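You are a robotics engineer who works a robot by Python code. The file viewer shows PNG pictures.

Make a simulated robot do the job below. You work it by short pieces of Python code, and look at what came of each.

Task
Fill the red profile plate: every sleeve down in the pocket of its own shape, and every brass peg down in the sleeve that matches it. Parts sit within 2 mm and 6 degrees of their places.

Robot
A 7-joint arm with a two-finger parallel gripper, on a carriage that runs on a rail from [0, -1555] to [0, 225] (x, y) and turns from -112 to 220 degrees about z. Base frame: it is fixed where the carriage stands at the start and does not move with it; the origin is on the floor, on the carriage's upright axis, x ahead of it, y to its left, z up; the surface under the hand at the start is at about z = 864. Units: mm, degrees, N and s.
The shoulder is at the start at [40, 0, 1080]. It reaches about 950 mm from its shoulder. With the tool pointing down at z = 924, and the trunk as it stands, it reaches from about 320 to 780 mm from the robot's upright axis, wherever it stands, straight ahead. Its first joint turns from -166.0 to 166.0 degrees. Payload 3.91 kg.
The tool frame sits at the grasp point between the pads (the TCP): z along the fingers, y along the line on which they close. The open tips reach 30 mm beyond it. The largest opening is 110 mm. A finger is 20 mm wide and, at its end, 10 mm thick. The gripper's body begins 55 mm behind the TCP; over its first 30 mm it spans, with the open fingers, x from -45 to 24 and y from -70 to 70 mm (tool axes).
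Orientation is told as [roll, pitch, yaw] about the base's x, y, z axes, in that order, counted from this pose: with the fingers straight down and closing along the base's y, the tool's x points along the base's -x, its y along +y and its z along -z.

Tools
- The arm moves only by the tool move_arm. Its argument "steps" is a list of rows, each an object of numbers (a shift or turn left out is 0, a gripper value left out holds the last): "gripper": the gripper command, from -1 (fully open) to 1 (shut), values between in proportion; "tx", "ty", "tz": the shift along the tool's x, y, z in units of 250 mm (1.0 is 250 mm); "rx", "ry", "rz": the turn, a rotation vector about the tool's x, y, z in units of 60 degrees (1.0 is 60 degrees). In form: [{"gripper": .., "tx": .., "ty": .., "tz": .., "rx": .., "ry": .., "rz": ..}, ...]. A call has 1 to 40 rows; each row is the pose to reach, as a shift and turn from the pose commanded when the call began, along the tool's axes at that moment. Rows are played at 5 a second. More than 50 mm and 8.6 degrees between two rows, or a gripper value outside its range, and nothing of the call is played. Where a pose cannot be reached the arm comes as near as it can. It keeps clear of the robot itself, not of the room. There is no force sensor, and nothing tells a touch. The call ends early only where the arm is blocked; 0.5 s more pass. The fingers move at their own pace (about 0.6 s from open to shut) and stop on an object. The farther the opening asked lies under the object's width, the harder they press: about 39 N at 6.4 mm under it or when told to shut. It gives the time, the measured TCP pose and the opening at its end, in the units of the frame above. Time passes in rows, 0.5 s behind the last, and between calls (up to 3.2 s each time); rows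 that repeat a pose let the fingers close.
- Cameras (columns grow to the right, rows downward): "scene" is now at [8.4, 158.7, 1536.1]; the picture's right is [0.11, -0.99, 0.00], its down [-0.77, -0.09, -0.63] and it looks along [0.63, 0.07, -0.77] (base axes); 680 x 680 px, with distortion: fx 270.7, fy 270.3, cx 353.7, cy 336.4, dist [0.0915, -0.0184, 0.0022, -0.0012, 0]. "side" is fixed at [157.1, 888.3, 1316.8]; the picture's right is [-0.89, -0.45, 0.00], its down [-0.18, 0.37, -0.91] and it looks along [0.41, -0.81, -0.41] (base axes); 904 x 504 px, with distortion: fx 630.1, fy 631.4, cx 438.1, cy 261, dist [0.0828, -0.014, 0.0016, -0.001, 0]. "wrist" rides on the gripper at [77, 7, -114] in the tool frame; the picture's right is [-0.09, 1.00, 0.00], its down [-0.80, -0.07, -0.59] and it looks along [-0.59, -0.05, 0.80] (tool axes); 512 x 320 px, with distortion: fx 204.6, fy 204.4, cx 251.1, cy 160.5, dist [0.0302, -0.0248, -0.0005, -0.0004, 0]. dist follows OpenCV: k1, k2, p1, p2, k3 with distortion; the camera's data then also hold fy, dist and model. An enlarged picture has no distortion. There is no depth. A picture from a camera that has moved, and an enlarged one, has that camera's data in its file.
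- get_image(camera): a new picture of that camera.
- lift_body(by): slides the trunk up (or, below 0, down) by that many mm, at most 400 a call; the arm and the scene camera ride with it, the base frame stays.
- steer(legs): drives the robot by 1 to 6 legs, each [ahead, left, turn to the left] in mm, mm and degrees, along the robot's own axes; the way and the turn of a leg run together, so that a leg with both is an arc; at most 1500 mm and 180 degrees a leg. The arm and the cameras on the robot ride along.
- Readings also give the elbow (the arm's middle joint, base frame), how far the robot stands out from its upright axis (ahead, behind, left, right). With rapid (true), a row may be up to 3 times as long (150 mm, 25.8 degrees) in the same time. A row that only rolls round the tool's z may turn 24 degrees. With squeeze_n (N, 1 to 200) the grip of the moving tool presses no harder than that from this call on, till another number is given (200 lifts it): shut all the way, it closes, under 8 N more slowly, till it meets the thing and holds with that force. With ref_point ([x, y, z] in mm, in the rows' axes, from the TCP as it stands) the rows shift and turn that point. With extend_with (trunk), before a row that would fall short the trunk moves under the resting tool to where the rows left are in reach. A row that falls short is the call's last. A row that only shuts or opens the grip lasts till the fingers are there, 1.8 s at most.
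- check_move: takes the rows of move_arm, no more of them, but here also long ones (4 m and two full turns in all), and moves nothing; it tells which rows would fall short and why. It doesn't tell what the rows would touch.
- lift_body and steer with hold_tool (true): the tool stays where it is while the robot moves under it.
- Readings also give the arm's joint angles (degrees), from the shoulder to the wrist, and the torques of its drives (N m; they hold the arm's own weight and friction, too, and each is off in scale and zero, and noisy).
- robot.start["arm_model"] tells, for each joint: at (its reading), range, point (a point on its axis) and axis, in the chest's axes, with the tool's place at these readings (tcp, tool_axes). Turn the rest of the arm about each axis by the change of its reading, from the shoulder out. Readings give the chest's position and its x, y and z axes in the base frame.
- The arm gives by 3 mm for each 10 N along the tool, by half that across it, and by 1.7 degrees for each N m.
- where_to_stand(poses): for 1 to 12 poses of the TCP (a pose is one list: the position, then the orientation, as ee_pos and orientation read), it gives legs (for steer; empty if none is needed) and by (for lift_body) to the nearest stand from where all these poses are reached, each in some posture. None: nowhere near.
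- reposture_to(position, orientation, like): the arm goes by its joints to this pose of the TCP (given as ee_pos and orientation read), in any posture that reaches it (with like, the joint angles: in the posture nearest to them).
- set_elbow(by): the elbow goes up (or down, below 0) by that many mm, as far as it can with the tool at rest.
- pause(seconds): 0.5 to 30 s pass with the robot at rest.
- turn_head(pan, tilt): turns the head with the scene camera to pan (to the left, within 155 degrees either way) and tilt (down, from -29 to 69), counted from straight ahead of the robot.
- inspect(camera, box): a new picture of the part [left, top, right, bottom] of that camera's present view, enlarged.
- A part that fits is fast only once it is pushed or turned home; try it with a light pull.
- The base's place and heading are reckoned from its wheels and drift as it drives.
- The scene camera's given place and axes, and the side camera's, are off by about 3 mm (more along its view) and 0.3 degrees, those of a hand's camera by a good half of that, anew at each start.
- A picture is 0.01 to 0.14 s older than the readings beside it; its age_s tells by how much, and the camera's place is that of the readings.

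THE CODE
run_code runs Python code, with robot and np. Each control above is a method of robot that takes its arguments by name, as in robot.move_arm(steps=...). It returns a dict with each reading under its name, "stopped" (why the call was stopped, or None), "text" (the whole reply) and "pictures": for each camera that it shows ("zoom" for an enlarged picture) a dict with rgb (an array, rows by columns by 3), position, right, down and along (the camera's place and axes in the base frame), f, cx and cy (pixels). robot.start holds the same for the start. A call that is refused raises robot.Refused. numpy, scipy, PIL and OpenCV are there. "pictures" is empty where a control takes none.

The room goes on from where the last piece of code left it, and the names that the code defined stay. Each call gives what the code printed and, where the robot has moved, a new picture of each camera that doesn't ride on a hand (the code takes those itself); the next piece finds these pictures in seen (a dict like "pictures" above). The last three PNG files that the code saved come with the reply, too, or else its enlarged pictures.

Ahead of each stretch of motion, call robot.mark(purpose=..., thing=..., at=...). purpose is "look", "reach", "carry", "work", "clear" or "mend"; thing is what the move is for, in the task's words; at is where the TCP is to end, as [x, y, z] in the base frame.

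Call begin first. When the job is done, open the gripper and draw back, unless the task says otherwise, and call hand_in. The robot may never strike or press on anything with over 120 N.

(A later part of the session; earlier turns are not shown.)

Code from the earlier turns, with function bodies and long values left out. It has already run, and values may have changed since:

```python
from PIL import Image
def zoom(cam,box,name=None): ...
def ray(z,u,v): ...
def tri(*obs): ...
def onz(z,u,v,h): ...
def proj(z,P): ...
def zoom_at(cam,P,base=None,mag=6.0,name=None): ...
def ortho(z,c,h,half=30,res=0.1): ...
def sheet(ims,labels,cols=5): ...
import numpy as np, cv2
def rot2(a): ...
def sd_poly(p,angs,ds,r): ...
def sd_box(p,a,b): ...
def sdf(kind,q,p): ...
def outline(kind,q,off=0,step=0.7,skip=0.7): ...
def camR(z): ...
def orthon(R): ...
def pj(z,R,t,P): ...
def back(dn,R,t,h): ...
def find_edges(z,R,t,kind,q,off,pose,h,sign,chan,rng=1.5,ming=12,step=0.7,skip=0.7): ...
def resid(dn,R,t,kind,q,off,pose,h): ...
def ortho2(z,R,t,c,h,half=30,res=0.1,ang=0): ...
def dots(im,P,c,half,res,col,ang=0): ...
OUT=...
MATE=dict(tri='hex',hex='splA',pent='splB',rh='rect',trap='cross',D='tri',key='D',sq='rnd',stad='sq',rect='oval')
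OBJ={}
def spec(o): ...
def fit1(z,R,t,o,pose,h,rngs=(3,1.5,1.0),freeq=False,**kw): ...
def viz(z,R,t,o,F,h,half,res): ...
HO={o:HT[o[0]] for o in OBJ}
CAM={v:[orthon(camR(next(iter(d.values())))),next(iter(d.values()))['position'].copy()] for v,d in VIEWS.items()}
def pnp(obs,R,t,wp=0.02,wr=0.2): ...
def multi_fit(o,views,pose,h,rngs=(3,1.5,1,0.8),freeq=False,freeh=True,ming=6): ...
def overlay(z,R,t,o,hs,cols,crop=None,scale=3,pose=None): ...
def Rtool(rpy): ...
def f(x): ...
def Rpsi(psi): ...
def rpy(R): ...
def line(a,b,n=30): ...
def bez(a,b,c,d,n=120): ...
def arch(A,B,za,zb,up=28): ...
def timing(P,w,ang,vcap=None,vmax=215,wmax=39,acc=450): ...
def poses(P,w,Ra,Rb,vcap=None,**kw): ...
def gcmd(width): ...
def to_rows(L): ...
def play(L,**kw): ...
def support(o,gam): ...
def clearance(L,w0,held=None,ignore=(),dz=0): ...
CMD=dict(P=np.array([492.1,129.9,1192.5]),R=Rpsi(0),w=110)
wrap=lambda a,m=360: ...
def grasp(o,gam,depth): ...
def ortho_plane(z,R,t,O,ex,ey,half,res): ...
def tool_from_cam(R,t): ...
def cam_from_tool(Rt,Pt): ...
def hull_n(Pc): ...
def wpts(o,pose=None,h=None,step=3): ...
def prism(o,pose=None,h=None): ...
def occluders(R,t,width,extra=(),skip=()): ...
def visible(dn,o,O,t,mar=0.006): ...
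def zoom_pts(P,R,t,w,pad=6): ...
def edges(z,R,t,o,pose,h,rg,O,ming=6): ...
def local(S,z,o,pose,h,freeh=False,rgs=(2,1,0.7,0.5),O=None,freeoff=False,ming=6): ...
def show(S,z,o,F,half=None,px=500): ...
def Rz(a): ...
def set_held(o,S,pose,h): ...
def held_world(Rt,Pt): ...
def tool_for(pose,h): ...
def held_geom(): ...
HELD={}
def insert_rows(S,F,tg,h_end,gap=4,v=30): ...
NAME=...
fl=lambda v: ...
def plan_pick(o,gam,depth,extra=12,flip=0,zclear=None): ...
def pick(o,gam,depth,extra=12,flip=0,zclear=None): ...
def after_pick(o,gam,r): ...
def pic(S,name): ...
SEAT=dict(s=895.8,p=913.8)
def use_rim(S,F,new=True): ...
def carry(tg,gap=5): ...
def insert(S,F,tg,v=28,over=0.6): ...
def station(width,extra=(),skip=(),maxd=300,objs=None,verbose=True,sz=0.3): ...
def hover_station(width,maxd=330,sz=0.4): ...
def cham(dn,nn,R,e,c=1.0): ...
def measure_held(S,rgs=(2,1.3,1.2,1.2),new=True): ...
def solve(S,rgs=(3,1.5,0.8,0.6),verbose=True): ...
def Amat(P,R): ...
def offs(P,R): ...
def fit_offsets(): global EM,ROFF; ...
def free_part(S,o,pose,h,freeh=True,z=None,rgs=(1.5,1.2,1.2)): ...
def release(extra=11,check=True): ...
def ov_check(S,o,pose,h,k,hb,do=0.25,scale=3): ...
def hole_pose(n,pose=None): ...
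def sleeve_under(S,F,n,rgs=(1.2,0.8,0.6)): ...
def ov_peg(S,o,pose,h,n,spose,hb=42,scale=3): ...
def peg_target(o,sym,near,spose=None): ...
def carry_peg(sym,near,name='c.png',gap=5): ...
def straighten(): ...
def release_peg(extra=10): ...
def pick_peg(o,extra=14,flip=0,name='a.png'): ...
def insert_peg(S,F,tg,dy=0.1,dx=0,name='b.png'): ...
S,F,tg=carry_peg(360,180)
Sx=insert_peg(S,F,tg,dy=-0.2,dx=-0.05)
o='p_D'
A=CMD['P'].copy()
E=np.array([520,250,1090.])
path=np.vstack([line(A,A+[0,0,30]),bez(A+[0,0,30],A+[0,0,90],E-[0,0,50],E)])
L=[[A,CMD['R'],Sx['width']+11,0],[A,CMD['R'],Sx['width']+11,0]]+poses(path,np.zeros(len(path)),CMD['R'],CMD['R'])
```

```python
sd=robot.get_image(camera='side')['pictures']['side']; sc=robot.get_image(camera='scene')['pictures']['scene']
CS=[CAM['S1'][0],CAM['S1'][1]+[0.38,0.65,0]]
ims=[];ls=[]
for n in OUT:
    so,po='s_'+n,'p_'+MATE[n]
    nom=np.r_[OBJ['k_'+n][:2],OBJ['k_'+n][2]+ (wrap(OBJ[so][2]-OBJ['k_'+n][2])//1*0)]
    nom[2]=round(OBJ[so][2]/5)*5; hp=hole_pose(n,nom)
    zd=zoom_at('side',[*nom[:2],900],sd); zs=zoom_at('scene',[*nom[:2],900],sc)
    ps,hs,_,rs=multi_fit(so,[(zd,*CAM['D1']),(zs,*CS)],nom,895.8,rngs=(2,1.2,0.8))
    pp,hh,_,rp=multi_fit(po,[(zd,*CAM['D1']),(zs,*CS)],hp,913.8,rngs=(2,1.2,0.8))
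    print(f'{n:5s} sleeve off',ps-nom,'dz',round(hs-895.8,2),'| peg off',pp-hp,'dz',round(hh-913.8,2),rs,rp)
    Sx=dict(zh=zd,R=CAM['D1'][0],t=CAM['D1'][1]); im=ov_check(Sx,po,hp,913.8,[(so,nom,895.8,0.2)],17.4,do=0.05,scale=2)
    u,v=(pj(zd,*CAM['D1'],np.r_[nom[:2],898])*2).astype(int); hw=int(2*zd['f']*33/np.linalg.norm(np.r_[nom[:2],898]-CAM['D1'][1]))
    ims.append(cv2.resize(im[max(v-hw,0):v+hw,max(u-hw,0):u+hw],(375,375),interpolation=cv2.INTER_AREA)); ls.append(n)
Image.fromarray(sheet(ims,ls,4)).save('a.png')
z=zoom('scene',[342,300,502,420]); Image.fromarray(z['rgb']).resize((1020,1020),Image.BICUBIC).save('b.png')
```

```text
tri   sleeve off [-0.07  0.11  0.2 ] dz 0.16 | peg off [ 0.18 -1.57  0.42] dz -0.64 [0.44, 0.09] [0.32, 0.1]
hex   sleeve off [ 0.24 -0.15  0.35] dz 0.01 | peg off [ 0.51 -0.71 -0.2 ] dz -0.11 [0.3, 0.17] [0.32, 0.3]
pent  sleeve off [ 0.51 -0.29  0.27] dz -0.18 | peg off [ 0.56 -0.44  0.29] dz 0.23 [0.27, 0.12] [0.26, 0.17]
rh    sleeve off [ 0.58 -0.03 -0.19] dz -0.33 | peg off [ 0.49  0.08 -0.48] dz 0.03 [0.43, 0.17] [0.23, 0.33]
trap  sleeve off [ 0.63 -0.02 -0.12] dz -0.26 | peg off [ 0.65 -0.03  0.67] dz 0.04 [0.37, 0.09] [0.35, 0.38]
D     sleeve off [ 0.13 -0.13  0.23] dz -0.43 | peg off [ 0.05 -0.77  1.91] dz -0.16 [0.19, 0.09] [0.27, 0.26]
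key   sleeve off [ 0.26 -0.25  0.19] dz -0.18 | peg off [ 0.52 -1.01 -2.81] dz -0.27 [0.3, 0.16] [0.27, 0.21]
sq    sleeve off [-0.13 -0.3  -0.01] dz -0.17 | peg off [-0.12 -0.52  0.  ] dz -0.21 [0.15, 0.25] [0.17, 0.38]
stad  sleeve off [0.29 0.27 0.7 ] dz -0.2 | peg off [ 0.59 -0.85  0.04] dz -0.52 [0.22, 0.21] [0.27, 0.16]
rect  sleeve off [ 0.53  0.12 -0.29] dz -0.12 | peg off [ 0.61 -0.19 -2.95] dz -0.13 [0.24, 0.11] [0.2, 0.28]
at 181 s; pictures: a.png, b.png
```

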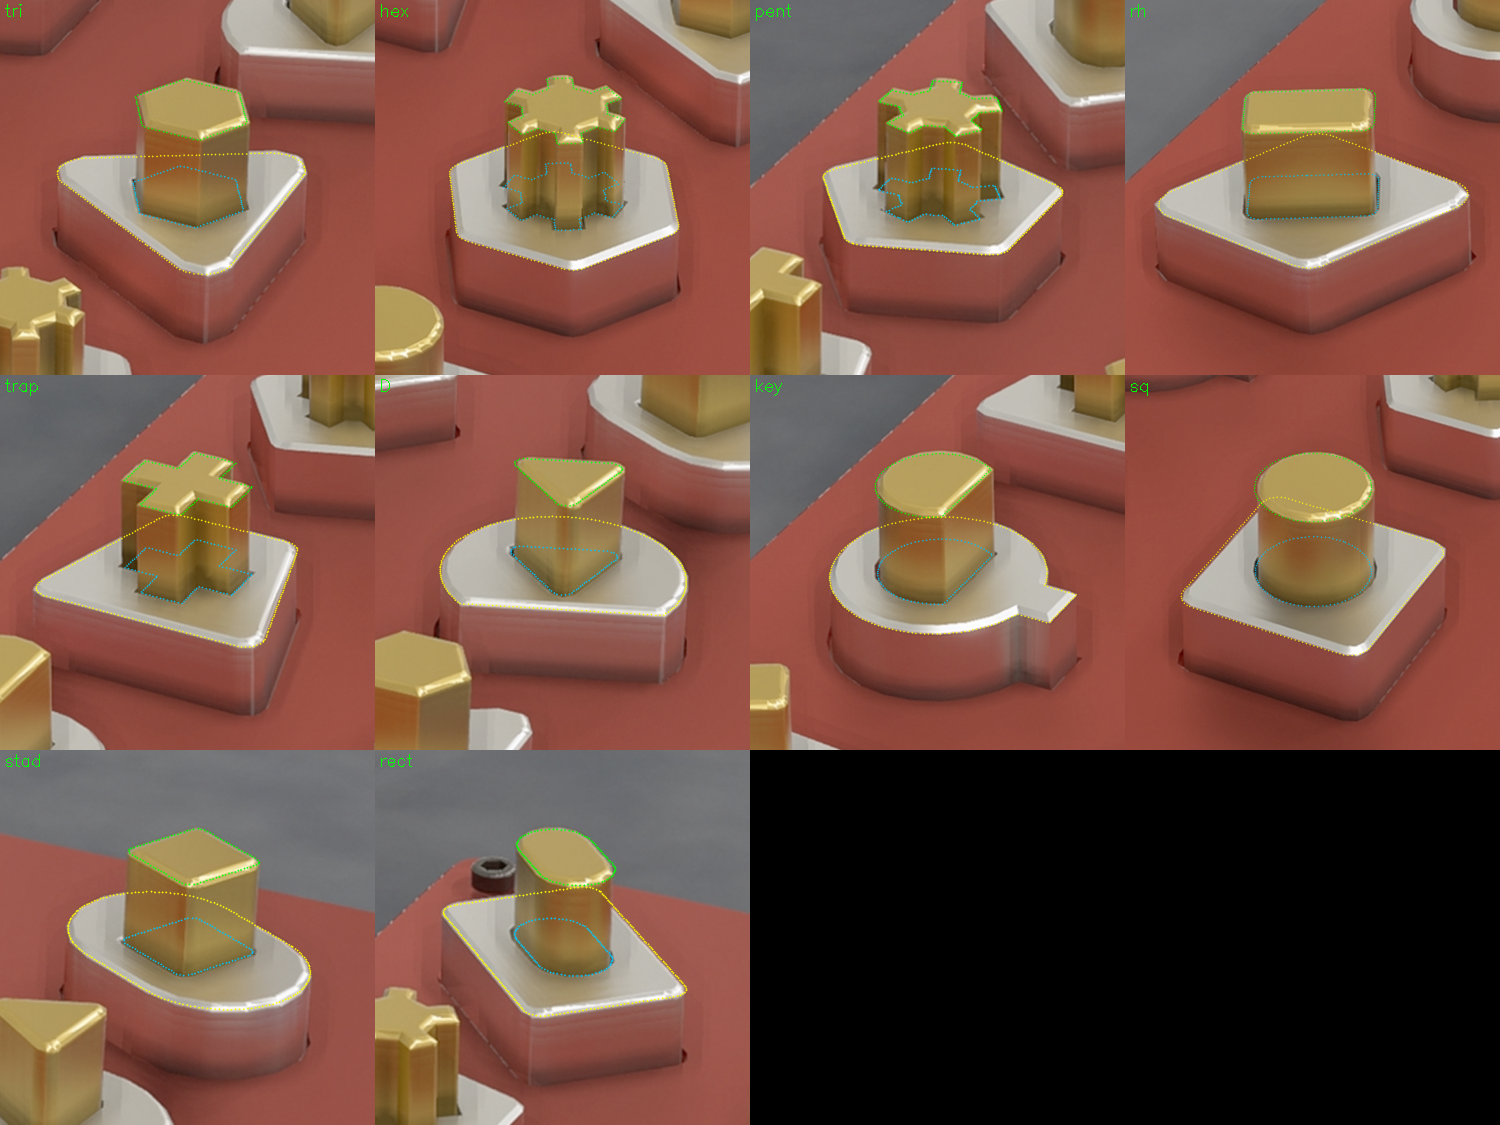

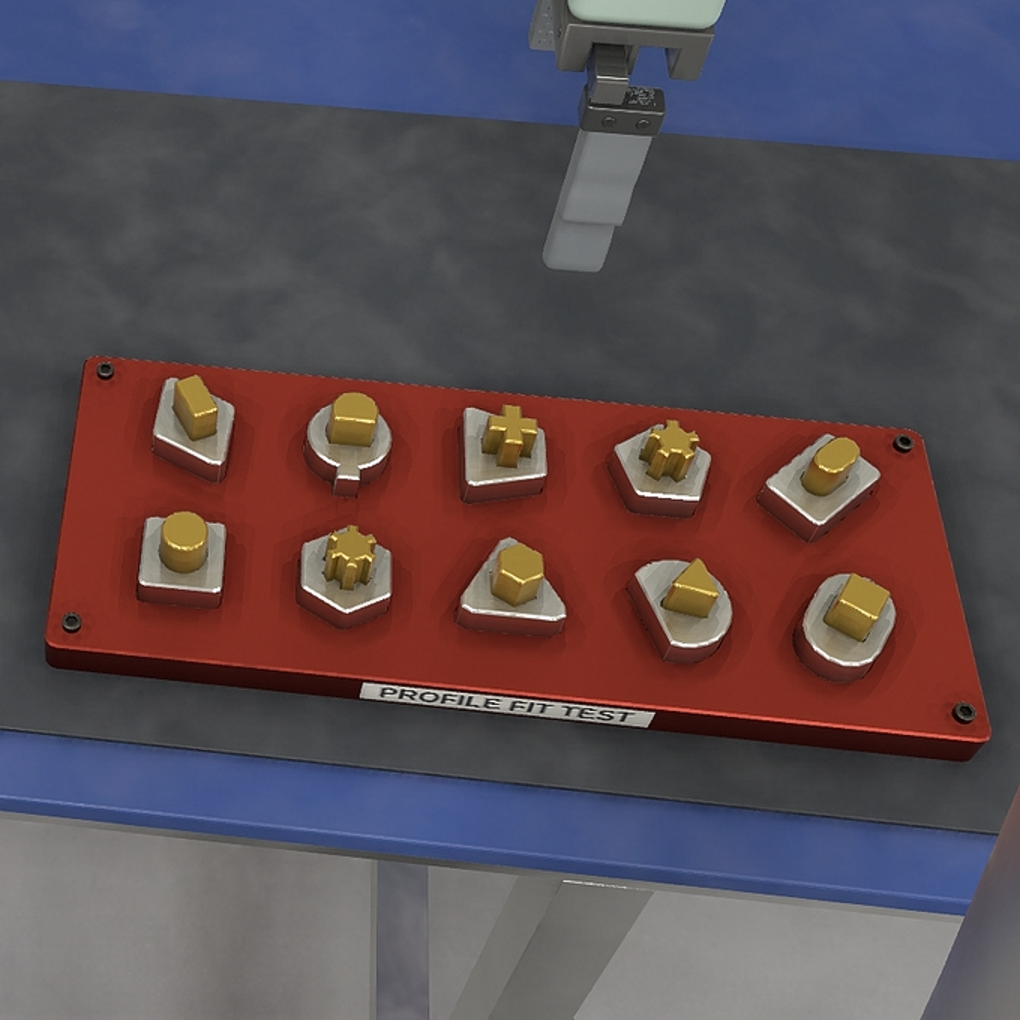

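Request:
hand_in()

```text
Handed in.
```

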